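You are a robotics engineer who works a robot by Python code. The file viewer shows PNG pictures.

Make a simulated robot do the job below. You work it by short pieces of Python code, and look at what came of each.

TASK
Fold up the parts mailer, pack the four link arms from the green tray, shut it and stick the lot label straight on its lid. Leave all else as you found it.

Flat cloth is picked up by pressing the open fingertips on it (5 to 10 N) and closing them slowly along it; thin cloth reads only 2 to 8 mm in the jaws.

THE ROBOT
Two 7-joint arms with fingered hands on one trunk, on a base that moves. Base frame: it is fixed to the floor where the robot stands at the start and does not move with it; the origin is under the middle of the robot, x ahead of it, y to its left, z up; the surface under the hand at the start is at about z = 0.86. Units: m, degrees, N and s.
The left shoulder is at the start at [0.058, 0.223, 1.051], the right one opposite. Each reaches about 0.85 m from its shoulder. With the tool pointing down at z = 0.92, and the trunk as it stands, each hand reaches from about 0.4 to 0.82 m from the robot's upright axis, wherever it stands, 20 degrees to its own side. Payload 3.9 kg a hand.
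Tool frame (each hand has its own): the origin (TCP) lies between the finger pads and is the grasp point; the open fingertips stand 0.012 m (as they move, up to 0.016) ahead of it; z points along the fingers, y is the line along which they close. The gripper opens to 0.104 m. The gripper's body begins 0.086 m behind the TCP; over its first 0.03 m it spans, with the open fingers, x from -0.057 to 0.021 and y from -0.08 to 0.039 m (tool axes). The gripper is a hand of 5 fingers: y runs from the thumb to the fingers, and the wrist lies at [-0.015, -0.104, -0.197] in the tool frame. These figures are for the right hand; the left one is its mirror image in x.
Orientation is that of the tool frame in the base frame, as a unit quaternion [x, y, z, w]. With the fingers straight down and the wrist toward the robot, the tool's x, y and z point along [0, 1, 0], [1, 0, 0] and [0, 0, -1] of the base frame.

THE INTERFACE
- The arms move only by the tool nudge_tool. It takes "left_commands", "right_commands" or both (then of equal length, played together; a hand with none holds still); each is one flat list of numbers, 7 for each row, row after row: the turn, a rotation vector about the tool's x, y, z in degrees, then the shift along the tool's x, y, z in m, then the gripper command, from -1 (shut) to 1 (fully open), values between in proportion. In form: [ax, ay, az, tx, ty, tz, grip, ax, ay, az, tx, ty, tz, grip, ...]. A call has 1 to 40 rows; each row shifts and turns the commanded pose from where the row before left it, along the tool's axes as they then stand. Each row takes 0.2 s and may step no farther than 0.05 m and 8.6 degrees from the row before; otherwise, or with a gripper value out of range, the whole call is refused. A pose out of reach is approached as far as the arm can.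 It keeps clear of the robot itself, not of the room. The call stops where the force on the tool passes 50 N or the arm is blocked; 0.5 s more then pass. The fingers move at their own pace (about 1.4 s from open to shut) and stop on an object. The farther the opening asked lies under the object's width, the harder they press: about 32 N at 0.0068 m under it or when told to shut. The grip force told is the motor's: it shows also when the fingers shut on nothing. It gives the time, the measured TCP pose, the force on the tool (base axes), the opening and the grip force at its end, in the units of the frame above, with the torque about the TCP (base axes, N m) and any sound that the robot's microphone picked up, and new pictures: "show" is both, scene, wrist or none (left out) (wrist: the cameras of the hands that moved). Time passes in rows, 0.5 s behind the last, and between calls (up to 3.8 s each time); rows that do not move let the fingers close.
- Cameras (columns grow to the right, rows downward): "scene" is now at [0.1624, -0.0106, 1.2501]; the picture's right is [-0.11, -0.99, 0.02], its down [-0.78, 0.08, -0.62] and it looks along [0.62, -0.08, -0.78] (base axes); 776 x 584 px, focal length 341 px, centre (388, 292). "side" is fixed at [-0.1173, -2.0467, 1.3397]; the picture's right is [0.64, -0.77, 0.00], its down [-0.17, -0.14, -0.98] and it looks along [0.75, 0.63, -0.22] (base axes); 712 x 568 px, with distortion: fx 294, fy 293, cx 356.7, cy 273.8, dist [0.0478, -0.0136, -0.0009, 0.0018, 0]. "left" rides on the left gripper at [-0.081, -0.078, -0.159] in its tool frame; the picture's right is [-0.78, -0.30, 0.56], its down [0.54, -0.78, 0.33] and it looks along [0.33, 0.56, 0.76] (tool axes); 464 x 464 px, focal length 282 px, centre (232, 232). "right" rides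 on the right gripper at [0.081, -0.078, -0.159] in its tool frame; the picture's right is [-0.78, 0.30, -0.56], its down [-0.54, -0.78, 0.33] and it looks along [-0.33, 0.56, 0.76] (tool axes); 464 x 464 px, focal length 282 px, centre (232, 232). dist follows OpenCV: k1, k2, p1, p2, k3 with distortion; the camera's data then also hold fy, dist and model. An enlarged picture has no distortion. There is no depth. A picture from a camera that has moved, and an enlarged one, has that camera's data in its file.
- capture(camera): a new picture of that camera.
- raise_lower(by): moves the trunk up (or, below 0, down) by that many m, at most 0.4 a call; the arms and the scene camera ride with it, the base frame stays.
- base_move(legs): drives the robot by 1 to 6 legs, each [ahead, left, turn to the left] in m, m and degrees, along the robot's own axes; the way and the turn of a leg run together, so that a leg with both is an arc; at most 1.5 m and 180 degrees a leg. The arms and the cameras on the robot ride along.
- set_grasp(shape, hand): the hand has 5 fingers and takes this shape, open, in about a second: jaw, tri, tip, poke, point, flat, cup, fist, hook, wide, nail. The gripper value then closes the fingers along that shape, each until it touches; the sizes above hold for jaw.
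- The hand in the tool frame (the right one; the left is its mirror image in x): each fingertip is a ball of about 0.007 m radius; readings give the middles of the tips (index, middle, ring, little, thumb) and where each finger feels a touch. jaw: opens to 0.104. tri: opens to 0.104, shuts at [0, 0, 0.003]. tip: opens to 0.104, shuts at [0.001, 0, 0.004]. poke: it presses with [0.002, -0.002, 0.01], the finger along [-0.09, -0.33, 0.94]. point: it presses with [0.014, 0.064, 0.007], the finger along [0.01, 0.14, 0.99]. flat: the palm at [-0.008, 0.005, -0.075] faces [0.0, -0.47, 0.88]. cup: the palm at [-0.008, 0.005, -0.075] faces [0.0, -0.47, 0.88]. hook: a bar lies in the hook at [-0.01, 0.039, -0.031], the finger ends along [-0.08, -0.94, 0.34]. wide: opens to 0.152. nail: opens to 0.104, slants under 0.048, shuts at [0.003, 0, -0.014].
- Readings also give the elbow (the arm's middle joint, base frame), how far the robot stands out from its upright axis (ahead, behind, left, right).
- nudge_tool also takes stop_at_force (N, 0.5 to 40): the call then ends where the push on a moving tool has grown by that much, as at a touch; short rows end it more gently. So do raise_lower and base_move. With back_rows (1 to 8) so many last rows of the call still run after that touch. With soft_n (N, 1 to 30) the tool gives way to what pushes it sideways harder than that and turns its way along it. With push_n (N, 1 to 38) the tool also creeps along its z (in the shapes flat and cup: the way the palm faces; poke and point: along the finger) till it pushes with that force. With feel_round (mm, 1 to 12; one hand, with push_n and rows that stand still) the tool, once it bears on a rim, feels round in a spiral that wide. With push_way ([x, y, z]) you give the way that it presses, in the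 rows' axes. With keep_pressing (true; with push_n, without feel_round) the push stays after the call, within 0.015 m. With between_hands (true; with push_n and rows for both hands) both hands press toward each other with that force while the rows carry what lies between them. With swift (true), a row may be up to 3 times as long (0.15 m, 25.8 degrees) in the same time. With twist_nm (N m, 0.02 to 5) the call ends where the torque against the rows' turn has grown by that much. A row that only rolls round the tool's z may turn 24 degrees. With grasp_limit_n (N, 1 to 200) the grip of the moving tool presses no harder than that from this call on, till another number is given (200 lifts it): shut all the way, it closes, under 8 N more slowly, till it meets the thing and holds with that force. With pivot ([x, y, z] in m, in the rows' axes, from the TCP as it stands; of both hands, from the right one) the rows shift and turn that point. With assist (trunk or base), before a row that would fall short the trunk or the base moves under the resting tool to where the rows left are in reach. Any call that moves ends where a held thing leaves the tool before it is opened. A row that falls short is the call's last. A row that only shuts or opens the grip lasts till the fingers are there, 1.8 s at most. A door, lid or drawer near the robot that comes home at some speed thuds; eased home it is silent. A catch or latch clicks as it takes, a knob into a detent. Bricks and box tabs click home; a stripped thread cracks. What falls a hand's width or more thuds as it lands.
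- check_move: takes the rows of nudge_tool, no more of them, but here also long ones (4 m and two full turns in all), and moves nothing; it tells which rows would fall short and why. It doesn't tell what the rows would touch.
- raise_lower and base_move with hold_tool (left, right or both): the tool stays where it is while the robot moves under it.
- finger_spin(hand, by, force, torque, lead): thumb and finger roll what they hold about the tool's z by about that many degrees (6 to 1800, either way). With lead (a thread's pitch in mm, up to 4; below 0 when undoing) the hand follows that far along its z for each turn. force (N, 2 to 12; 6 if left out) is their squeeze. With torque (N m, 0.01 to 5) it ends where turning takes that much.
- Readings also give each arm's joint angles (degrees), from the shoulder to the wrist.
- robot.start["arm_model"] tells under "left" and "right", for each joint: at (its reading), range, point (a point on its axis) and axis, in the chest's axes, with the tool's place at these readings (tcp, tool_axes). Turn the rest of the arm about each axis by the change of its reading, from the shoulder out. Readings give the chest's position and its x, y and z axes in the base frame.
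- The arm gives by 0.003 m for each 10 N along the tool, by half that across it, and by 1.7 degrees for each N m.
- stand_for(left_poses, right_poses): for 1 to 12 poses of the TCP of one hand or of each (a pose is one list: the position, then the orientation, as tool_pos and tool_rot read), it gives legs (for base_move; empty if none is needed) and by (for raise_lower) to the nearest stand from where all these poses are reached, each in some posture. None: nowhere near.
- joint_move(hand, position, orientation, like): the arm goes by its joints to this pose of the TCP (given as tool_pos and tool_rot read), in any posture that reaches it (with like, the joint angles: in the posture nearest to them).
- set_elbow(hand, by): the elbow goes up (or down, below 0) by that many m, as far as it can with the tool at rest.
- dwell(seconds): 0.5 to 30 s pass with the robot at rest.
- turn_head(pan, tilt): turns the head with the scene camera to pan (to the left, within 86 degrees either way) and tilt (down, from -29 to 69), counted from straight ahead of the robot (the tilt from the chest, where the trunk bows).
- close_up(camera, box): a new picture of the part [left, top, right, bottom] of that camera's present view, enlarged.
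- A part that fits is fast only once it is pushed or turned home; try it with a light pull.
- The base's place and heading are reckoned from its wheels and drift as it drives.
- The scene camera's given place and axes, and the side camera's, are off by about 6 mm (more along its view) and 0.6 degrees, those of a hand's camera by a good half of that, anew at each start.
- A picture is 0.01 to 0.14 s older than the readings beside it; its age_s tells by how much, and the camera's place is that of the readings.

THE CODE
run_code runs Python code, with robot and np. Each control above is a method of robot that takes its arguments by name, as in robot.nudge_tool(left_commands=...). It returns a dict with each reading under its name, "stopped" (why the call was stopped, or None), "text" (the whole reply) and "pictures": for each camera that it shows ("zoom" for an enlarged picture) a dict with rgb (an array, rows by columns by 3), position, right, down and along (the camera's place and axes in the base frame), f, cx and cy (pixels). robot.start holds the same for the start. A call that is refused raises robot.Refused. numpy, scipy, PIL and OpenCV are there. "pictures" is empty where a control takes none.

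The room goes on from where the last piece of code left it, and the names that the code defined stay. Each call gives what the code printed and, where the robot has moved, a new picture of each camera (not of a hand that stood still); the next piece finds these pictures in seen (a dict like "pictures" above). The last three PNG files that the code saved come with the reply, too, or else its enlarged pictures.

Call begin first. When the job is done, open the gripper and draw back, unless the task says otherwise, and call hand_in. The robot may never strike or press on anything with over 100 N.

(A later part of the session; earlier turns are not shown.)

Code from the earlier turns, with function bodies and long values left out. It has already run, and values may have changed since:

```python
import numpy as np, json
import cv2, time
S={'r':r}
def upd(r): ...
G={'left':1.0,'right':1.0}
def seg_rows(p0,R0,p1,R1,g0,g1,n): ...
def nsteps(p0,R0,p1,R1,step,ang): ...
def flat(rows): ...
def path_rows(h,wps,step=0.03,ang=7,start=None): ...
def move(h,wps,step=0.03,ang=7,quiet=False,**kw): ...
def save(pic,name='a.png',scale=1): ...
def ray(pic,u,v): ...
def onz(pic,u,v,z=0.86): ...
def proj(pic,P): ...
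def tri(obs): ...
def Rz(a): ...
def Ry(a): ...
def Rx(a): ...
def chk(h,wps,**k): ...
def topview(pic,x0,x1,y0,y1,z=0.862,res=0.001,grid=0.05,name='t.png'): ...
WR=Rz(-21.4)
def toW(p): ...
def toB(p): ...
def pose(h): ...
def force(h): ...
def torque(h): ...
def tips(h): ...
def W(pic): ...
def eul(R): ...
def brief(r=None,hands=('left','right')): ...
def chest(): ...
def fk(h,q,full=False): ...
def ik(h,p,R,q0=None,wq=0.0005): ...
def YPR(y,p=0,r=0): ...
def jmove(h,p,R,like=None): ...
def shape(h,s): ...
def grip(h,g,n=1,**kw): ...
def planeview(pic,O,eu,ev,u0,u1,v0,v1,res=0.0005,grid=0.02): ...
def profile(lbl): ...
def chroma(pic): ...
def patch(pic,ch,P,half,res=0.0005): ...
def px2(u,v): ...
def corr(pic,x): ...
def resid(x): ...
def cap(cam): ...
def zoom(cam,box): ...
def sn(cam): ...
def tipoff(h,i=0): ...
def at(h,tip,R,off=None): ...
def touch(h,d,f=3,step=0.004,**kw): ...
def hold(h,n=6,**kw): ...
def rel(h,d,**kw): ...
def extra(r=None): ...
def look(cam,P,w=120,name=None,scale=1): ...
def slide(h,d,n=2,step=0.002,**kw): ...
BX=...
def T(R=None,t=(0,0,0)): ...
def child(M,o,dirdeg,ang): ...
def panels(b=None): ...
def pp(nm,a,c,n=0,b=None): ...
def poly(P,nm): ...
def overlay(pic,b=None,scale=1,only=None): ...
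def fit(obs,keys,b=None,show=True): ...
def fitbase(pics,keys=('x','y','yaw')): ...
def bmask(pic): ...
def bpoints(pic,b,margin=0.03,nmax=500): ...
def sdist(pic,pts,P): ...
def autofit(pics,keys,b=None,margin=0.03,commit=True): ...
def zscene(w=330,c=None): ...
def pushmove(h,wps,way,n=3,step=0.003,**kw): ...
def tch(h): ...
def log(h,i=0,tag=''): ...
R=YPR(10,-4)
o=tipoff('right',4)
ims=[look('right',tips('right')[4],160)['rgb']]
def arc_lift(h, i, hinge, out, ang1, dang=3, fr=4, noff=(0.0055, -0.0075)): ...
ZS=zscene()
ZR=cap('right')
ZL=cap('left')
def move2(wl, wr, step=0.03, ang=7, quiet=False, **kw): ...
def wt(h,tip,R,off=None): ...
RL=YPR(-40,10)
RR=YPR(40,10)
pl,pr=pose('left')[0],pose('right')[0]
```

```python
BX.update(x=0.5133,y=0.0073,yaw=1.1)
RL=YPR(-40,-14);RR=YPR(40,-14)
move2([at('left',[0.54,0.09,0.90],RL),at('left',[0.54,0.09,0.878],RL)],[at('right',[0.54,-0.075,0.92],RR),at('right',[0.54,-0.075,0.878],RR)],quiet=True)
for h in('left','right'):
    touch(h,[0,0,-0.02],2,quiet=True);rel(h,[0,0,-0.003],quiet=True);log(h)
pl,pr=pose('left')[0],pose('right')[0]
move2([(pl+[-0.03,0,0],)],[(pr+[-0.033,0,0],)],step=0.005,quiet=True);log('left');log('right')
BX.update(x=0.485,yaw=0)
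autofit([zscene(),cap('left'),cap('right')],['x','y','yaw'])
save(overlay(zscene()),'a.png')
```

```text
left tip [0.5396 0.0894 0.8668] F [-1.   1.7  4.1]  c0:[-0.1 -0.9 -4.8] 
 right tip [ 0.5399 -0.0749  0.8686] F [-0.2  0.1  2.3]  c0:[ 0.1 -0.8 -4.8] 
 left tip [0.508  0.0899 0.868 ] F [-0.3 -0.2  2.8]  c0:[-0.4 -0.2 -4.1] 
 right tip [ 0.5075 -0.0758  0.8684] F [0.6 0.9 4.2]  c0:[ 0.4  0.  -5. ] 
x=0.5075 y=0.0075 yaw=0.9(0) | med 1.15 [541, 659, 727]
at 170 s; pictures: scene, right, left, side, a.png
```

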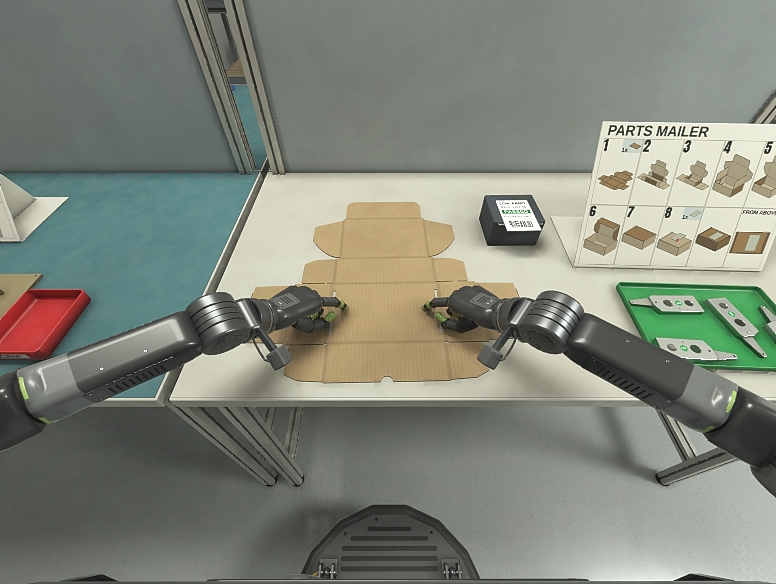

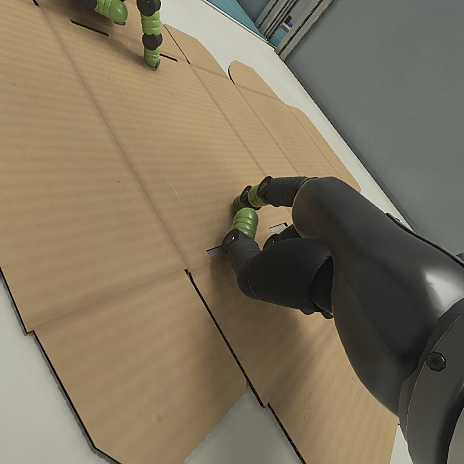

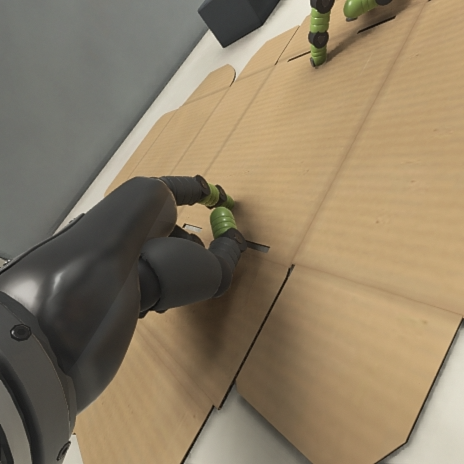

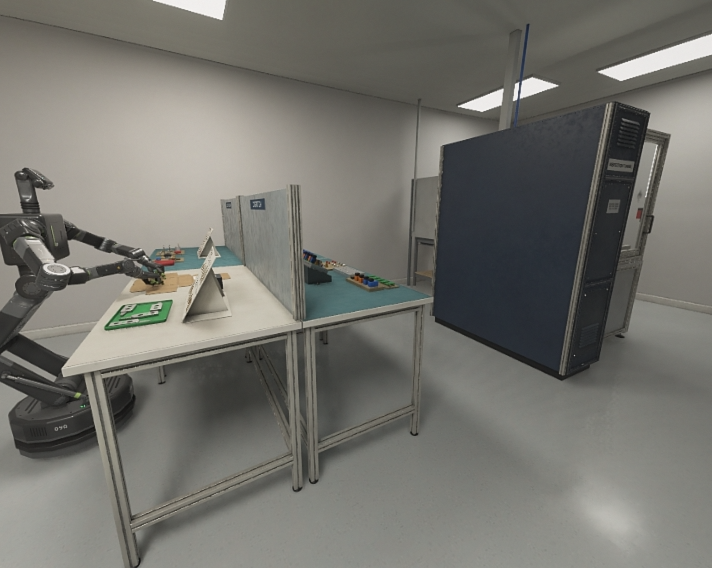

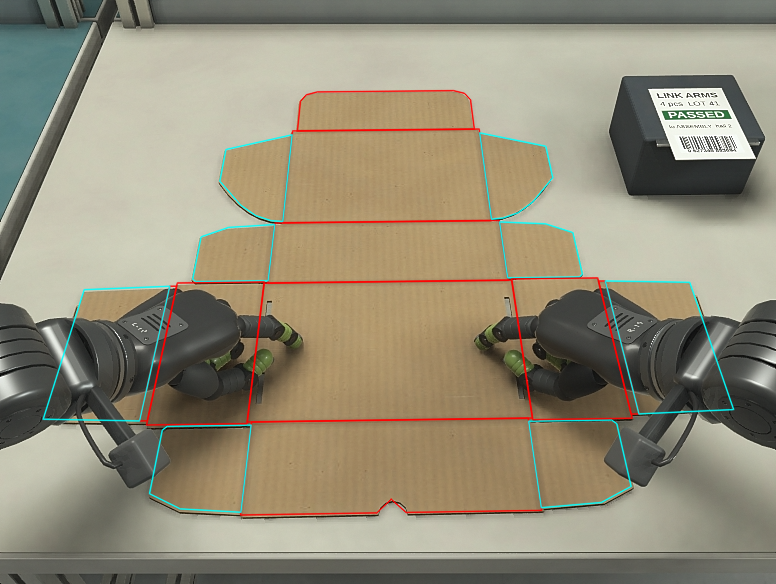

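```python
move2([(pose('left')[0]+[0,0,0.03],)],[(pose('right')[0]+[0,0,0.03],)],quiet=True)
RL=YPR(-20,0);RR=YPR(20,0)
move2([at('left',[0.597,0.258,0.90],RL),at('left',[0.597,0.258,0.876],RL)],[at('right',[0.601,-0.24,0.90],RR),at('right',[0.601,-0.24,0.876],RR)],quiet=True)
for h in('left','right'):
    touch(h,[0,0,-0.02],1.5,quiet=True);log(h)
tl,tr=tips('left')[0],tips('right')[0]
xe=0.443+0.073+0.005
move2([(pose('left')[0]+[xe-tl[0],0,0],)],[(pose('right')[0]+[xe-tr[0],0,0],)],step=0.005,quiet=True);log('left');log('right')
move2([(pose('left')[0]+[0.01,0,0.08],)],[(pose('right')[0]+[0.01,0,0.08],)],quiet=True)
BX.update(x=0.445,yaw=0)
autofit([zscene(),cap('left'),cap('right')],['x','y','yaw'])
save(overlay(zscene(400)),'a.png')
```

```text
left tip [0.5985 0.2576 0.8662] F [-0.3 -0.2  1.8]  c0:[ 0.3 -0.1 -6.1] stopped in row 5 (left hand): the force on the tool changed 
 right tip [ 0.6018 -0.2403  0.867 ] F [-0.   0.6  1.3]  c0:[ 0.6  0.4 -6.1] stopped in row 4 (right hand): the force on the tool changed
 left tip [0.5226 0.2565 0.8667] F [0.7 0.9 0.6]  c0:[-2.   0.2 -5.2] 
 right tip [ 0.5185 -0.2419  0.866 ] F [-0.3  0.1  0.9]  c0:[-1.9  0.2 -5.1] 
x=0.4437 y=0.0088 yaw=-0.2(0) | med 0.56 [608, 616, 614]
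at 181 s; pictures: scene, right, left, side, a.png
```

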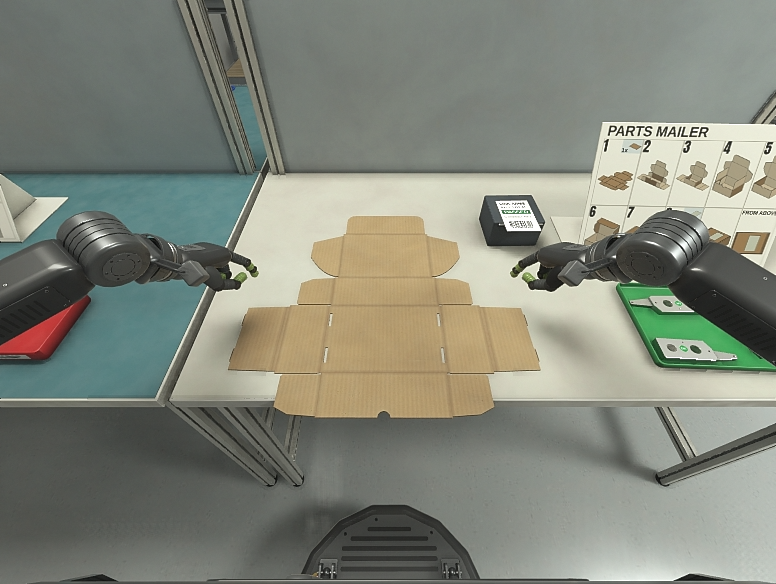

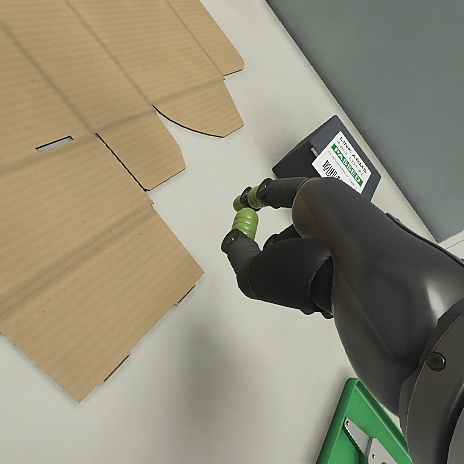

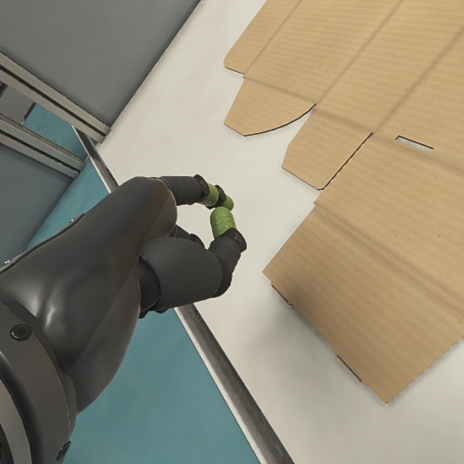

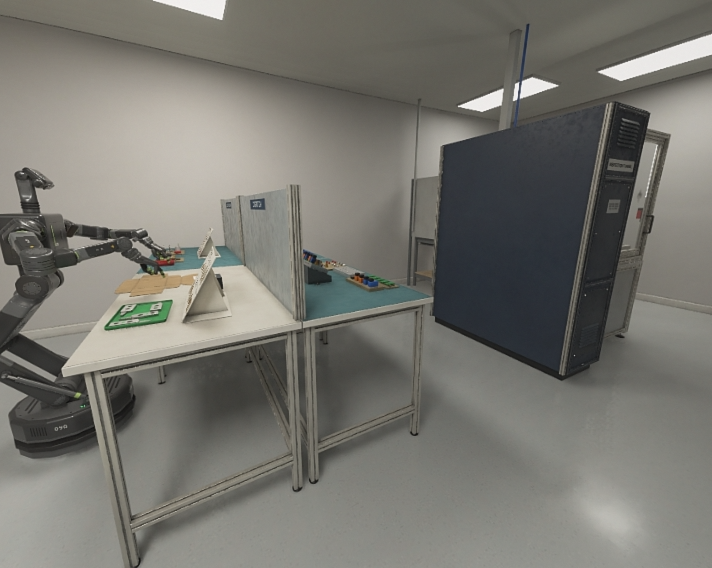

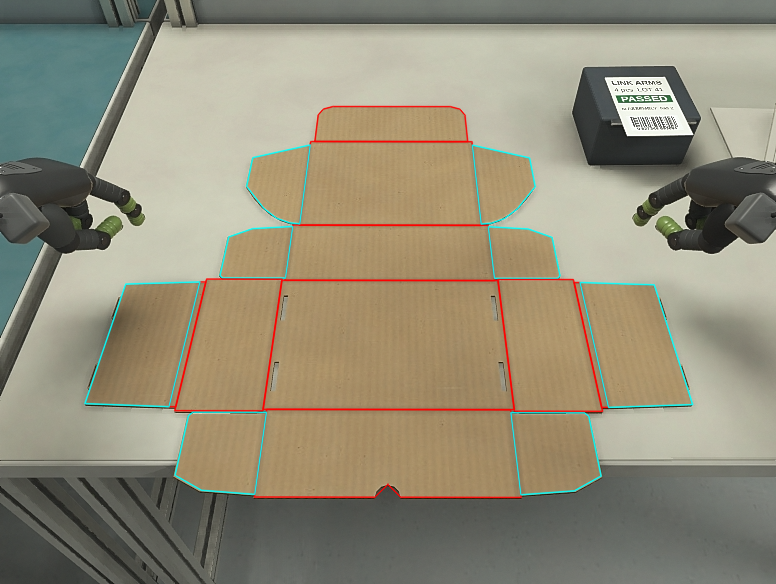

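```python
TIPS={'point':[[0.0135,0.0672,-0.0021],[-0.0105,-0.0085,-0.0516],[-0.0247,-0.0086,-0.0577],[-0.0376,-0.0101,-0.0628],[0.0188,0.0319,-0.0259]],
'poke':[[0.0017,0.0066,0.0043],[-0.0096,-0.0047,-0.0449],[-0.0246,-0.0073,-0.0522],[-0.0378,-0.0086,-0.0573],[0.0097,0.0017,-0.039]],
'flat':[[0.0103,0.0919,-0.019],[-0.0098,0.1006,-0.0139],[-0.0326,0.0936,-0.0195],[-0.0568,0.0684,-0.0294],[0.0432,0.054,-0.0462]],
'hook':[[0.0076,0.034,-0.0156],[-0.0117,0.0409,-0.0088],[-0.028,0.0342,-0.0136],[-0.0474,0.0269,-0.0281],[0.0481,0.05,-0.0436]]}
JO=np.array([[0.0063,0.0578,0.0033],[-0.0108,0.0592,0.0042],[-0.0281,0.0595,-0.0004],[-0.0425,0.0571,-0.0189],[0.0001,-0.0587,0.0021]])
JS=np.array([[0.006,0.007,0.004],[-0.011,0.007,0.004],[-0.027,0.008,0],[-0.042,0.01,-0.012],[0,-0.008,0.003]])
def shape_tips(s,g=1):
    if s in('jaw','tip','tri'):
        t=JS+(JO-JS)*(g+1)/2
        if s=='tip': t[1:4]=np.array(TIPS['poke'])[1:4]
        if s=='tri': t[2:4]=np.array(TIPS['poke'])[2:4]
        return t
    return np.array(TIPS[s])
MCP=np.array([[0.006,0.0315,-0.078],[-0.012,0.033,-0.080],[-0.030,0.029,-0.080],[-0.046,0.021,-0.079]])
LEN=[(0.046,0.024,0.0155),(0.051,0.028,0.0155),(0.048,0.025,0.0155),(0.036,0.019,0.0155)]
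def capsule(a,b,r1,r2,tag):
    a=np.array(a,float);b=np.array(b,float);n=max(2,int(np.linalg.norm(b-a)/min(r1,r2)*1.3)+1)
    return [(a+(b-a)*t,r1+(r2-r1)*t,tag) for t in np.linspace(0,1,n)]
def chain(o,tip,L,side,k=0.75):
    d=tip-o;D=np.linalg.norm(d);e=d/D;n=side-e*(side@e);n/=np.linalg.norm(n)
    best=None
    for a in np.linspace(0,2.0,60):
        th=np.array([0,a,a+k*a]);v=np.cumsum(np.array(L)[:,None]*np.c_[np.cos(th),np.sin(th)],0)
        er=abs(np.linalg.norm(v[-1])-D)
        if best is None or er<best[0]: best=(er,v)
    v=best[1];ph=np.arctan2(v[-1,1],v[-1,0]);c,s=np.cos(-ph),np.sin(-ph)
    v=v@np.array([[c,s],[-s,c]])*D/np.linalg.norm(v[-1])
    return [o]+[o+e*a-n*b_ for a,b_ in v]
_hc={}
def handmodel(h,tp):
    tp=np.array(tp,float);key=(h,tuple(tp.round(3).ravel()))
    if key in _hc: return _hc[key]
    sp=[]
    for i in range(4):
        d=tp[i]-MCP[i];side=np.array([0,d[2],-d[1]])
        c=chain(MCP[i],tp[i],LEN[i],side);nm='imrl'[i]
        sp+=capsule(c[0],c[1],.009,.0085,nm+'1')+capsule(c[1],c[2],.0082,.0075,nm+'2')+capsule(c[2],c[3],.0072,.007,nm+'3')
    o=np.array([0.0,-0.026,-0.094]);c=chain(o,tp[4],(0.046,0.036,0.022),np.array([0.5,-0.8,0.6]),1.3)
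    sp+=capsule(c[0],c[1],.015,.012,'t1')+capsule(c[1],c[2],.009,.0088,'t2')+capsule(c[2],c[3],.008,.0075,'t3')
    for xa,xb in((0.0,0.004),(-0.015,-0.018),(-0.032,-0.041)):
        sp+=capsule([xa,-0.045,-0.114],[xb,0.018,-0.085],.021,.016,'palm')
    sp+=capsule([-0.015,-0.062,-0.138],[-0.015,-0.104,-0.197],.033,.04,'wrist')
    sp+=[(np.array([0.088,-0.089,-0.174]),.029,'cam')]+capsule([0.088,-0.089,-0.174],[0.0,-0.09,-0.185],.011,.011,'cam')
    C=np.array([s[0] for s in sp])
    if h=='left': C[:,0]*=-1
    _hc[key]=(C,np.array([s[1] for s in sp]),[s[2] for s in sp]);return _hc[key]
def curtips(h):
    t=np.array(S['r'][h+'_fingertips'],float)
    if h=='left': t[:,0]*=-1
    return t
def off(h,s,i=0,g=1):
    t=shape_tips(s,g)[i].copy()
    if h=='left': t[0]*=-1
    return t
def spheres(h,p,R,tp=None,q=None):
    C,r_,tg=handmodel(h,curtips(h) if tp is None else tp);C=p+C@R.T
    if q is not None:
        pts=fk(h,q,True)[2];sp=capsule(pts[5],pts[3],.04,.052,'fore')+capsule(pts[3],pts[2],.055,.055,'upper')
        C=np.vstack([C,[s[0] for s in sp]]);r_=np.r_[r_,[s[1] for s in sp]];tg=tg+[s[2] for s in sp]
    return C,r_,tg
def polydist(M,pl,C):
    L=(C-M[:3,3])@M[:3,:3];pts=L[:,:2];a=np.array(pl,float);bb=np.roll(a,-1,0);e=bb-a
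    d=pts[:,None]-a[None];t=np.clip((d*e).sum(2)/((e*e).sum(1)+1e-12),0,1)
    dist=np.linalg.norm(d-t[...,None]*e,axis=2).min(1)
    cr=((a[None,:,1]>pts[:,None,1])!=(bb[None,:,1]>pts[:,None,1]))&(pts[:,None,0]<a[None,:,0]+d[...,1]*e[None,:,0]/(e[None,:,1]+1e-12))
    dist[cr.sum(1)%2==1]=0
    return np.hypot(dist,L[:,2]+0.001)-0.001
def boxdist(C,lo,hi): return np.linalg.norm(np.maximum(0,np.maximum(np.array(lo)-C,C-np.array(hi))),axis=1)
OBST={'table':([0.3175,-1.1,0.83],[1.1,1.5,0.86]),'holder':([0.70,-0.38,0.86],[0.85,-0.235,0.935]),'tray':([0.37,-0.85,0.86],[0.6,-0.51,0.88]),'card':([0.62,-0.95,0.86],[0.85,-0.46,1.13])}
def clear(h,p,R,tp=None,b=None,q=None,lim=0.012,other=None):
    C,r_,tg=spheres(h,p,R,tp,q);out={}
    D={nm:polydist(M,pl,C)-r_ for nm,(M,pl) in panels(b).items()}
    for nm,(lo,hi) in OBST.items(): D[nm]=boxdist(C,lo,hi)-r_
    if other is not None: D['other']=(np.linalg.norm(C[:,None]-other[0][None],axis=2)-other[1][None]).min(1)-r_
    for nm,d in D.items():
        best={}
        for k in np.where(d<lim)[0]: best[tg[k]]=min(best.get(tg[k],9),d[k])
        if best: out[nm]=' '.join('%s:%d'%(t,round(v*1000)) for t,v in sorted(best.items(),key=lambda a:a[1])[:3])
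    return out
def drawhand(im,pic,sp,scale=1,col=(255,255,0)):
    for c,r_ in zip(sp[0],sp[1]):
        z=(c-pic['position'])@pic['along']
        if z>0.05: cv2.circle(im,tuple(np.round(proj(pic,c)*scale).astype(int)),int(r_*pic['f']/z*scale),col,1,cv2.LINE_AA)
    return im
z=look('scene',[0.48,-0.3,1.0],330);im=overlay(z)
drawhand(im,z,spheres('right',*pose('right'),q=S['r']['right_joint angles']));save(im,'a.png',1.4)
```

```text
at 181 s; pictures: a.png
```

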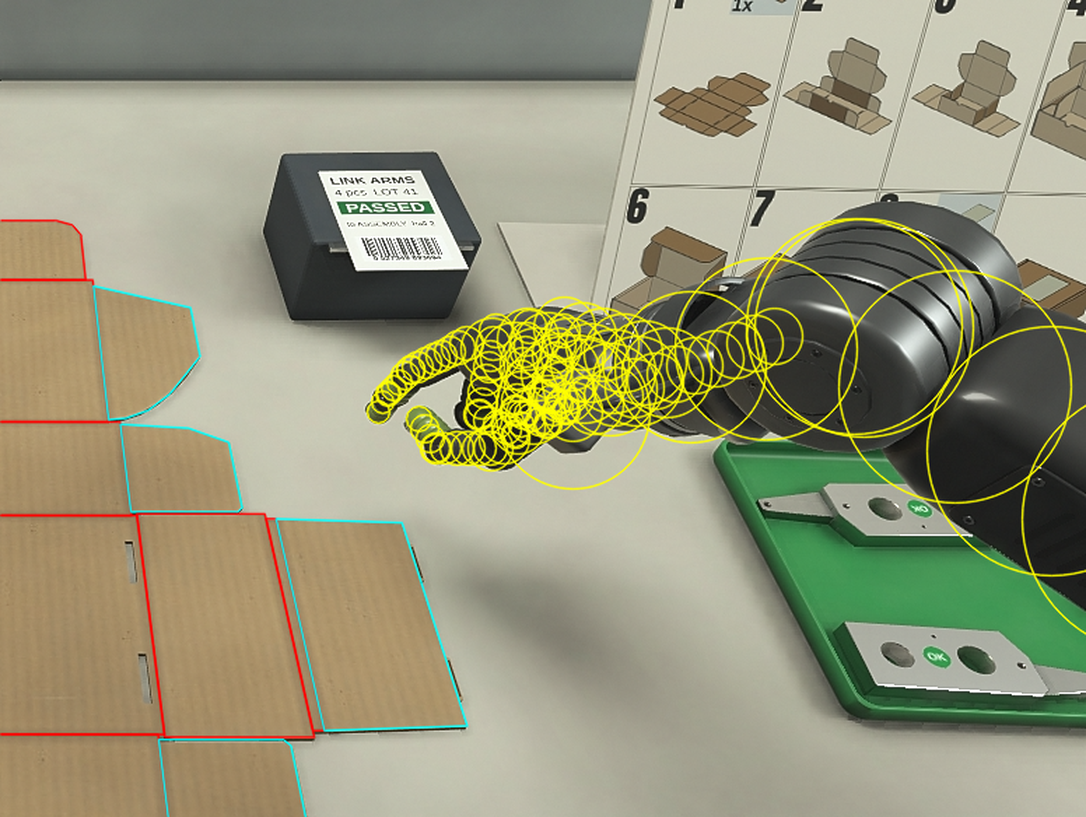

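```python
r=upd(robot.base_move(legs=[[-0.10,0,0]]));print(r['robot x, y, heading'],chest()[0])
upd(robot.turn_head(pan=0,tilt=44))
autofit([zscene(),cap('left'),cap('right')],['x','y','yaw'])
def plan(h,tip,R,s,i=0,b=None,q0=None,g=1,lim=0.012,other=None,pr=True):
    p=np.array(tip,float)-R@off(h,s,i,g);q,ep,er=ik(h,p,R,q0)
    c=clear(h,p,R,shape_tips(s,g),b,q,lim,other)
    if pr: print(h,np.array(tip).round(3),eul(R),q.round().astype(int),'' if ep<0.002 and er<1 else 'SHORT %.3f %.0f'%(ep,er),c)
    return q
for z in(0.845,0.9,0.98): plan('right',[0.303,0.0,z],YPR(30,-35),'flat',1)
b=dict(BX);b['pitch']=13;b['z']=0.862+0.385*np.sin(np.radians(13))
for y in(0.2,0.15,0.11): plan('left',[0.675,y,0.872],YPR(-80,-22,0),'flat',1,b=b)
for rl in(-12,12):plan('left',[0.675,0.11,0.872],YPR(-80,-22,rl),'flat',1,b=b)
```

```text
[-0.0474, 0.2934, -21.6] [-0.1237 -0.0004  1.212 ]
x=0.4436 y=0.0083 yaw=-0.1(0) | med 0.57 [518, 518, 521]
right [0.303 0.    0.845] [ 30. -35.  -0.] [-20  17 -31 114 -12 -16  16]  {'F': 'r2:3 m2:4 r3:5', 'table': 'r3:4 m3:8'}
right [0.303 0.    0.9  ] [ 30. -35.  -0.] [-15  24 -37 124 -19 -28  29]  {}
right [0.303 0.    0.98 ] [ 30. -35.  -0.] [  2  35 -51 138 -21 -49  45]  {}
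left [0.675 0.2   0.872] [-80. -22.   0.] [  70   19  -78    7  143  -61 -112] SHORT 0.079 23 {'table': 'm3:5 i3:6 l3:7'}
left [0.675 0.15  0.872] [-80. -22.   0.] [  70   16  -72    7  137  -59 -109] SHORT 0.073 21 {'wL': 'r2:-2 m1:-1 m2:0', 'table': 'm3:5 i3:6 l3:7'}
left [0.675 0.11  0.872] [-80. -22.   0.] [  70   13  -77    7  141  -58 -108] SHORT 0.069 20 {'lid': 'r3:9 m2:11 m3:11', 'wL': 'r1:-9 m1:-9 i1:-9', 'table': 'm3:5 i3:6 l3:7'}
left [0.675 0.11  0.872] [-80. -22. -12.] [  70   13  -67    7  128  -63 -100] SHORT 0.084 25 {'lid': 'm2:11 m3:11', 'wL': 'r1:-9 i1:-9 l1:-9', 'table': 'l3:-2 r3:3 m3:5'}
left [0.675 0.11  0.872] [-80. -22.  12.] [  69   12  -77    7  145  -53 -117] SHORT 0.056 15 {'lid': 'r3:7 m2:12 m3:12', 'wL': 'm1:-10 r1:-9 r2:-9', 'iL': 'cam:-10', 'table': 'i3:2 t2:5 m3:5'}
at 184 s; pictures: scene, right, left, side, 266_zoom.png
```

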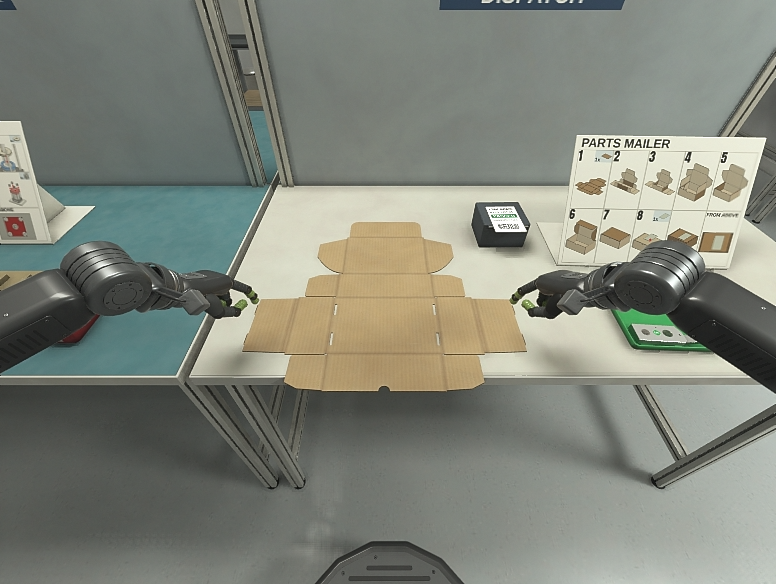

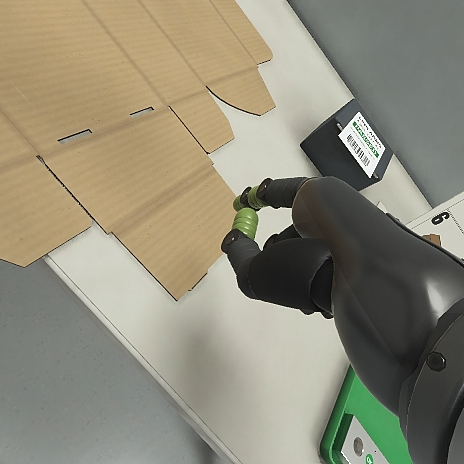

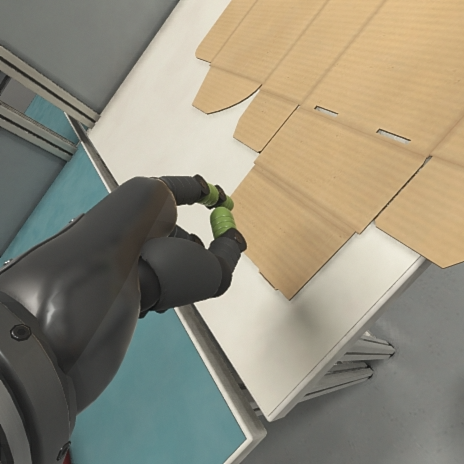

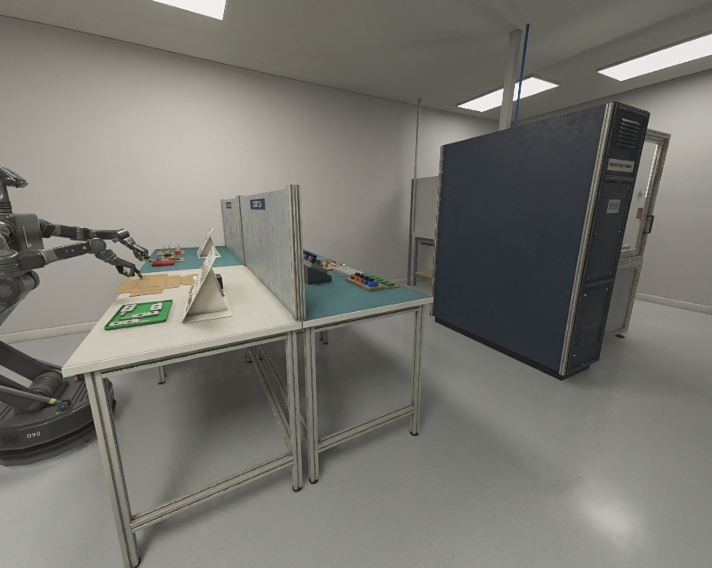

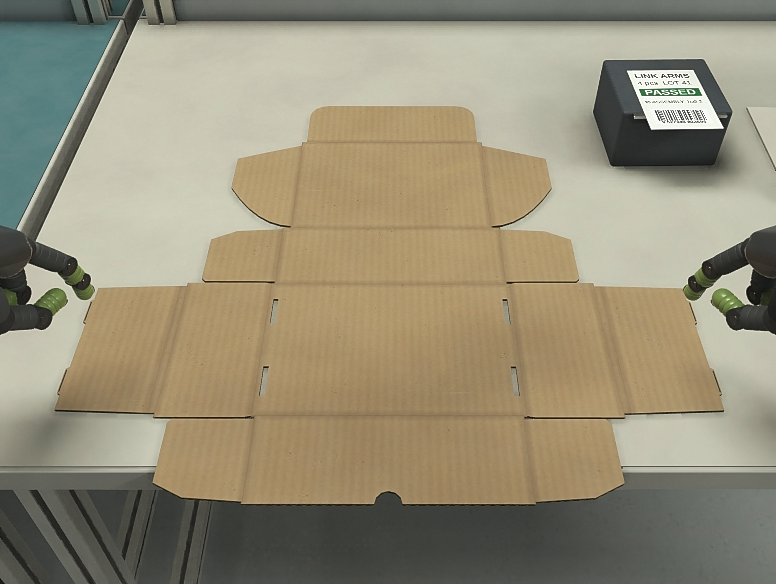

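```python
_chest0=chest
VC={'c':None}
def chest():
    return VC['c'] if VC['c'] is not None else _chest0()
def vchest(bx,z,by=0,hd=0):
    t=(z-1.056)/(1.211-1.056);VC['c']=(np.array([bx,by,0])+Rz(hd)@np.array([0.0205-0.0425*t,0,z]),Rz(hd)@Ry(9.7-8.6*t))
b=dict(BX);b['pitch']=13;b['z']=0.862+0.385*np.sin(np.radians(13))
for bx,z in((0,1.15),(0,1.1),(-0.03,1.06),(0.03,1.15),(0.05,1.2)):
    vchest(bx,z);print('--',bx,z)
    for yw in(-70,-80):plan('left',[0.675,0.11,0.872],YPR(yw,-22,0),'flat',1,b=b,q0=[60,30,-70,50,90,-50,-60])
    for zz in(0.845,0.98): plan('right',[0.293,0.0,zz],YPR(55,-35),'flat',1,q0=[0,40,-40,120,20,-30,0])
VC['c']=None
```

```text
-- 0 1.15
left [0.675 0.11  0.872] [-70. -22.   0.] [ 63  29 -50  42 113 -65 -81]  {'lid': 'm2:11 m3:12 r3:12', 'wL': 'r1:-9 m1:-9 l2:-8', 'iL': 'cam:-14', 'table': 'm3:5 i3:6 l3:7'}
left [0.675 0.11  0.872] [-80. -22.   0.] [  75   15  -49    7  112  -81 -103] SHORT 0.006 2 {'lid': 'r3:9 m2:11 m3:11', 'wL': 'r1:-9 m1:-9 i1:-9', 'table': 'm3:5 i3:6 l3:7'}
right [0.293 0.    0.845] [ 55. -35.   0.] [-18  50 -38 133  19 -10   0]  {'F': 'l1:0 l2:1 r1:1', 'eFR': 'l1:9', 'table': 'l3:-1 r3:4 l2:9'}
right [0.293 0.    0.98 ] [ 55. -35.   0.] [ -2  65 -41 143  29  -7  13] SHORT 0.033 10 {}
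-- 0 1.1
left [0.675 0.11  0.872] [-70. -22.   0.] [ 67  35 -51  56 113 -64 -71]  {'lid': 'm2:11 m3:12 r3:12', 'wL': 'r1:-9 m1:-9 l2:-8', 'iL': 'cam:-14', 'table': 'm3:5 i3:6 l3:7'}
left [0.675 0.11  0.872] [-80. -22.   0.] [ 76  24 -50  29 113 -81 -88]  {'lid': 'r3:9 m2:11 m3:11', 'wL': 'r1:-9 m1:-9 i1:-9', 'iL': 'fore:9', 'table': 'm3:5 i3:6 l3:7'}
right [0.293 0.    0.845] [ 55. -35.   0.] [-20  52 -32 143  18 -17   2]  {'F': 'l1:0 l2:1 r1:1', 'eFR': 'l1:9', 'table': 'l3:-1 r3:4 l2:9'}
right [0.293 0.    0.98 ] [ 55. -35.   0.] [ 107   69 -146  143   85   24  -23] SHORT 0.053 17 {}
-- -0.03 1.06
left [0.675 0.11  0.872] [-70. -22.   0.] [ 75  33 -51  51 112 -68 -69]  {'lid': 'm2:11 m3:12 r3:12', 'wL': 'r1:-9 m1:-9 l2:-8', 'iL': 'cam:-14', 'table': 'm3:5 i3:6 l3:7'}
left [0.675 0.11  0.872] [-80. -22.   0.] [ 88  17 -50   9 111 -87 -94]  {'lid': 'r3:9 m2:11 m3:11', 'wL': 'r1:-9 m1:-9 i1:-9', 'iL': 'fore:-12 upper:-3', 'table': 'm3:5 i3:6 l3:7'}
right [0.293 0.    0.845] [ 55. -35.   0.] [ -4  59 -38 143  17 -14  16] SHORT 0.015 4 {'F': 'l1:0 l2:1 r1:1', 'eFR': 'l1:9', 'table': 'l3:-1 r3:4 l2:9'}
right [0.293 0.    0.98 ] [ 55. -35.   0.] [ 104   75 -114  143  122   -4  -39] SHORT 0.055 17 {}
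-- 0.03 1.15
left [0.675 0.11  0.872] [-70. -22.   0.] [ 58  35 -51  56 114 -61 -76]  {'lid': 'm2:11 m3:12 r3:12', 'wL': 'r1:-9 m1:-9 l2:-8', 'iL': 'cam:-14', 'table': 'm3:5 i3:6 l3:7'}
left [0.675 0.11  0.872] [-80. -22.   0.] [ 67  25 -50  31 114 -78 -92]  {'lid': 'r3:9 m2:11 m3:11', 'wL': 'r1:-9 m1:-9 i1:-9', 'table': 'm3:5 i3:6 l3:7'}
right [0.293 0.    0.845] [ 55. -35.   0.] [-26  50 -36 135  16  -8  -2]  {'F': 'l1:0 l2:1 r1:1', 'eFR': 'l1:9', 'table': 'l3:-1 r3:4 l2:9'}
right [0.293 0.    0.98 ] [ 55. -35.   0.] [-14  66 -37 143  63   1 -29] SHORT 0.040 12 {}
-- 0.05 1.2
left [0.675 0.11  0.872] [-70. -22.   0.] [ 52  32 -50  50 114 -60 -83]  {'lid': 'm2:11 m3:12 r3:12', 'wL': 'r1:-9 m1:-9 l2:-8', 'iL': 'cam:-14', 'table': 'm3:5 i3:6 l3:7'}
left [0.675 0.11  0.872] [-80. -22.   0.] [  64   19  -49   17  114  -79 -103]  {'lid': 'r3:9 m2:11 m3:11', 'wL': 'r1:-9 m1:-9 i1:-9', 'table': 'm3:5 i3:6 l3:7'}
right [0.293 0.    0.845] [ 55. -35.   0.] [-26  48 -41 124  16   0  -4]  {'F': 'l1:0 l2:1 r1:1', 'eFR': 'l1:9', 'table': 'l3:-1 r3:4 l2:9'}
right [0.293 0.    0.98 ] [ 55. -35.   0.] [-32  54 -29 143  36  -8 -16] SHORT 0.020 6 {}
at 184 s; pictures: none, as the robot has not moved
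```

```python
def bp(nm,a,c,n=0,**kw):
    b=dict(BX);b.update(kw);return pp(nm,a,c,n,b)
def bb(**kw):
    b=dict(BX);b.update(kw);return b
RL=YPR(-75,5);RR=YPR(25,-42)
for F in(0,90,130):plan('left',bp('base',0.012,0.02,0.007),RL,'point',b=bb(F=F))
q=None
for F,n in((0,-0.022),(20,-0.014),(45,-0.009),(70,-0.009),(90,-0.009),(110,-0.009),(130,-0.009)):
    q=plan('right',bp('F',0.063,0.025,n,F=F),RR,'point',b=bb(F=F),q0=q)
```

```text
left [0.456 0.028 0.869] [-75.   5.   0.] [ 65  27 -69  68  87 -65 -43]  {'base': 'i3:0', 'table': 'i3:2'}
left [0.456 0.028 0.869] [-75.   5.   0.] [ 65  27 -69  68  87 -65 -43]  {'base': 'i3:0', 'table': 'i3:2'}
left [0.456 0.028 0.869] [-75.   5.   0.] [ 65  27 -69  68  87 -65 -43]  {'base': 'i3:0', 'F': 't1:0 t2:3', 'eFL': 't1:11', 'table': 'i3:2'}
right [ 0.304 -0.016  0.84 ] [ 25. -42.   0.] [-20  15 -27 112 -28  -9  32]  {'F': 'i2:-3 i1:0 i3:3', 'table': 'i3:6'}
right [ 0.303 -0.016  0.87 ] [ 25. -42.   0.] [-19  18 -29 118 -26 -15  32]  {'F': 'i2:-2 i3:-1 i1:6', 'table': 'i3:11'}
right [ 0.316 -0.016  0.9  ] [ 25. -42.   0.] [-15  20 -31 122 -22 -22  31]  {'F': 'i3:0 i2:0 i1:11'}
right [ 0.337 -0.016  0.918] [ 25. -42.   0.] [ -9  22 -32 123 -18 -26  31]  {'F': 'i3:0 i2:6'}
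right [ 0.358 -0.017  0.925] [ 25. -42.   0.] [ -5  22 -32 121 -16 -28  31]  {'F': 'i3:0 i2:10'}
right [ 0.38  -0.017  0.924] [ 25. -42.   0.] [ -1  22 -33 118 -13 -28  31]  {'F': 'i3:0'}
right [ 0.401 -0.017  0.916] [ 25. -42.   0.] [  2  21 -33 113 -12 -26  31]  {'F': 'i3:0'}
at 184 s; pictures: none, as the robot has not moved
```

```python
def press_at(h,P,R,n=10,above=0.04,via=()):
    P=np.array(P,float)
    move(h,list(via)+[at(h,P+[0,0,above],R),at(h,P+[0,0,0.014],R)],quiet=True)
    touch(h,[0,0,-0.02],2,quiet=True)
    r=upd(robot.nudge_tool(**{h+'_commands':flat([[0,0,0,0,0,0,G[h]]]*4)},push_n=n,keep_pressing=True,push_way=[float(a) for a in pose(h)[1].T@np.array([0,0,-1.])]));log(h,0,'hold')
press_at('left',bp('base',0.025,0.02),RL,10)
wps=[at('right',[0.33,-0.12,0.95],YPR(25,-20)),at('right',[0.262,-0.016,0.92],RR),at('right',[0.262,-0.016,0.836],RR)]
chk('right',wps);move('right',wps)
move('right',[at('right',[0.303,-0.016,0.836],RR)],step=0.01,quiet=True);log('right')
def meanF(h):
    r=upd(robot.dwell(seconds=0.6));return WR.T@np.array(r[h+'_mean force'])
F0=meanF('right');print('F0',F0)
for F,n in((5,-0.021),(10,-0.019),(20,-0.014),(35,-0.010),(50,-0.009)):
    move('right',[at('right',bp('F',0.063,0.025,n,F=F),RR)],step=0.006,quiet=True);log('right',0,F);print('   mean',meanF('right')-F0)
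BX['F']=50;autofit([zscene(),cap('left'),cap('right')],['x','y','yaw','F'])
```

```text
hold left tip [0.4696 0.0289 0.8676] F [-0.9  2.1  8.3]  c0:[ 0.4 -4.2 -5.8] 
14 every row is in reach
t 193.1 stopped: None
  right p [ 0.2253 -0.0477  0.7948] ypr [ 25.1 -42.   -0.1] F [-0.6 -0.7 -0.1] T [-0.    0.01  0.  ] w 0.0 ff 0.0 J [-13  32 -48 116 -71 -28  85]
  > left_still pressing with: 10
  > left_touch: [[-0.0149, 0.0671, 0.0047], -, -, -, -]
 right tip [ 0.3044 -0.0181  0.836 ] F [0.3 0.3 0.1]  
F0 [ 0.2563  0.0038 -0.06  ]
5 right tip [ 0.3012 -0.0178  0.846 ] F [-0.4 -0.3 -2.1]  c0:[-15.   -7.8  22.6] 
   mean [-0.877  -0.0644 -1.36  ]
10 right tip [ 0.3008 -0.0153  0.8528] F [-0.  -0.5 -2.2]  c0:[-13.7  -9.2  21.3] 
   mean [-1.115  0.68  -2.46 ]
20 right tip [ 0.3025 -0.0167  0.8694] F [-2.3 -0.2 -2.7]  c0:[-12.4  -8.2  20. ] 
   mean [-1.6125 -0.3527 -2.6   ]
35 right tip [ 0.3106 -0.0183  0.8909] F [-2.6 -0.6 -2.8]  c0:[-12.6  -8.7  22.1] 
   mean [-3.1962 -0.8337 -2.62  ]
50 right tip [ 0.3174 -0.0157  0.9022] F [-3.6 -0.2 -1.9]  c0:[-7.4 -4.8 14.5] 
   mean [-3.9024 -0.6486 -2.74  ]
x=0.4443 y=0.0074 yaw=-0.1(0) F=50.9(0) | med 0.64 [352, 557, 213]
at 204 s; pictures: scene, right, left, side, 288_zoom.png
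```

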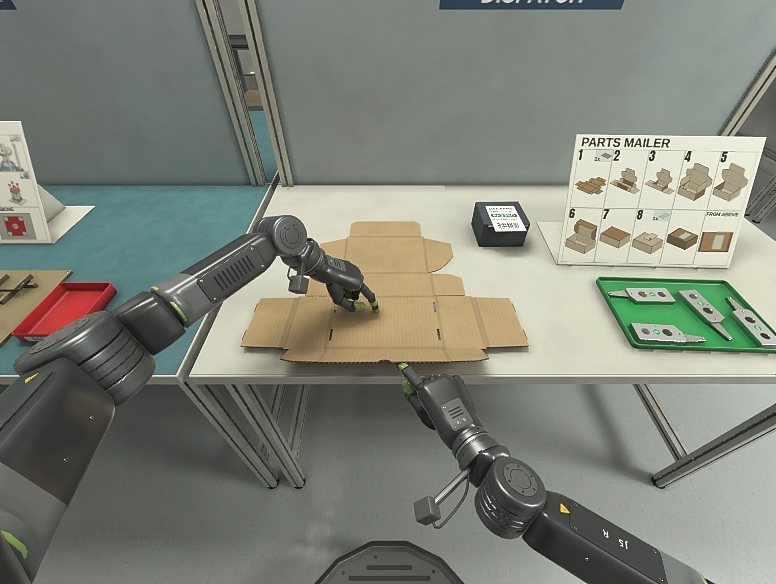

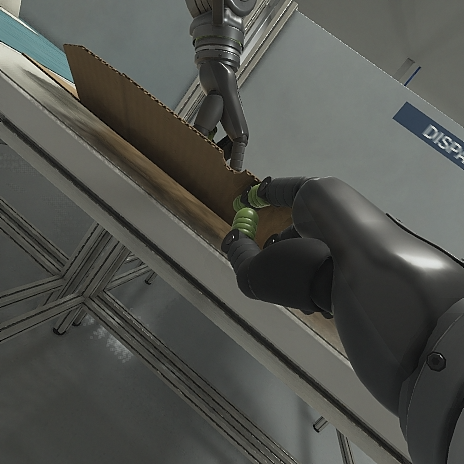

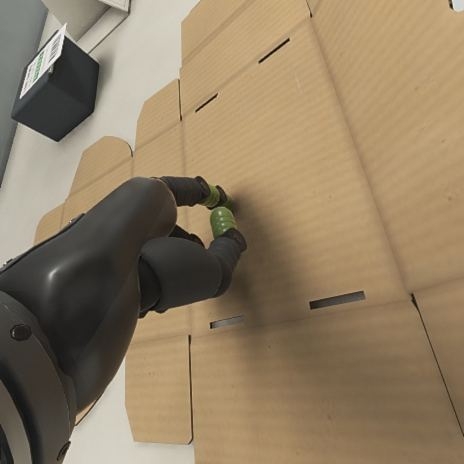

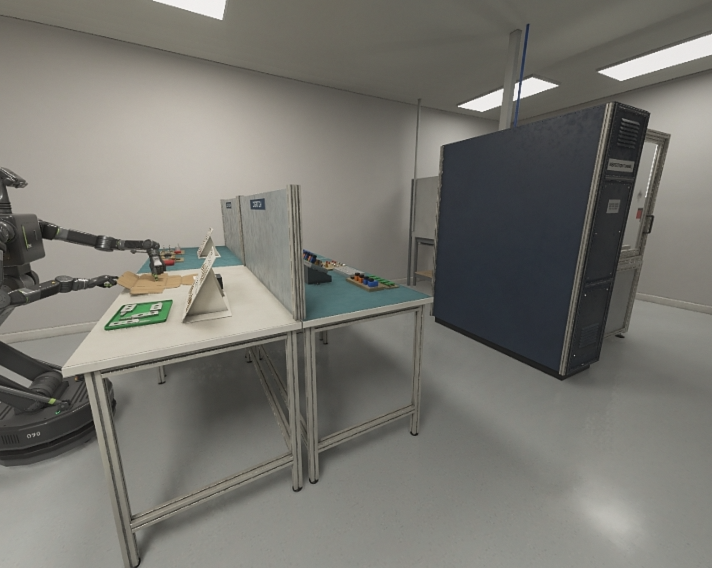

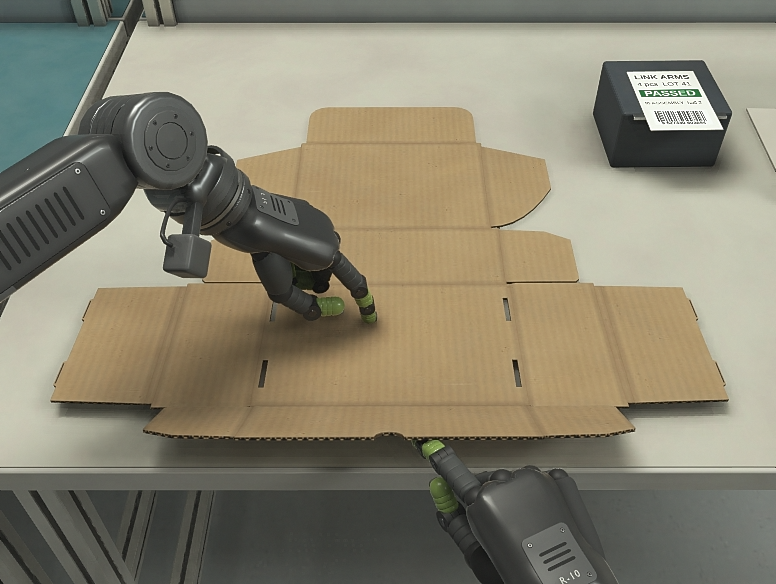

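```python
hold('left',18)
for F in(50,65,80,95):
    move('right',[at('right',bp('F',0.066,0.025,-0.009,F=F),RR)],step=0.006,quiet=True);log('right',0,F);print('   mean',meanF('right')-F0)
BX['F']=92;autofit([zscene(),cap('left'),cap('right')],['x','y','yaw','F'])
for F in(85,75,65,55,40):
    move('right',[at('right',bp('F',0.066,0.025,-0.009,F=F),RR)],step=0.006,quiet=True);log('right',0,F);print('   mean',meanF('right')-F0)
BX['F']=65;autofit([zscene(),cap('left'),cap('right')],['x','y','yaw','F'])
save(overlay(zscene()),'a.png')
```

```text
t 205.3 stopped: None
  left p [0.4684 0.091  0.873 ] ypr [-74.7   2.5  -0. ] F [ 0.5  3.2 15. ] T [-1.1   0.01  0.05] w 0.0001 ff 0.2 J [ 65  25 -67  63  88 -64 -46]
  > left_mean force: [1.94, 1.9, 14.83]
  > left_still pressing with: 18
  > left_touch: [[-0.019, 0.0682, 0.0043], -, -, -, -]
  > right_mean force: [-1.99, -0.02, -3.66]
  > right_touch: [[0.012, 0.0668, -0.0178], -, -, -, -]
50 right tip [ 0.3176 -0.0169  0.9032] F [-1.9 -0.3 -4. ]  c0:[ 4.  -1.9  7.1] 
   mean [-1.8752  0.3177 -4.42  ]
65 right tip [ 0.3321 -0.0165  0.9218] F [-2.5 -0.7 -3.1]  c0:[ 9.   0.4 -0.2] 
   mean [-3.0847 -0.2959 -2.6   ]
80 right tip [ 0.3477 -0.0174  0.927 ] F [-3.6 -0.   0.6]  c0:[8.3 1.5 1.1] 
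   mean [-3.1931  0.3919  0.21  ]
95 right tip [ 0.3629 -0.0194  0.9267] F [-3.3  1.4 -0.8]  c0:[9.1 1.6 0.6] 
   mean [-3.1148  1.5074  0.42  ]
x=0.4448 y=0.0073 yaw=0.2(0) F=97.4(1) | med 0.69 [501, 686, 603]
85 right tip [ 0.3565 -0.0191  0.9264] F [-1.2  0.2  0.5]  c0:[ 7.9 -0.2  0.6] 
   mean [-2.1288 -0.1039  0.44  ]
75 right tip [ 0.3432 -0.0164  0.9239] F [-1.6 -0.1 -1. ]  c0:[ 9.3  0.5 -0.5] 
   mean [-1.688   0.0044  0.33  ]
65 right tip [ 0.3335 -0.0195  0.9206] F [-1.  -0.4  0. ]  c0:[ 9.1  1.1 -0.2] 
   mean [-0.6126  0.0284 -0.08  ]
55 right tip [ 0.3225 -0.0176  0.9101] F [-0.4  0.1 -0.3]  
   mean [-0.1949  0.2781 -0.16  ]
40 right tip [ 0.3127 -0.0185  0.9003] F [ 0.   0.  -0.6]  
   mean [-0.5029  0.0499  0.06  ]
x=0.4447 y=0.0073 yaw=0.2(0) F=63.3(0) | med 0.54 [645, 619, 291]
at 221 s; pictures: scene, right, left, side, a.png
```

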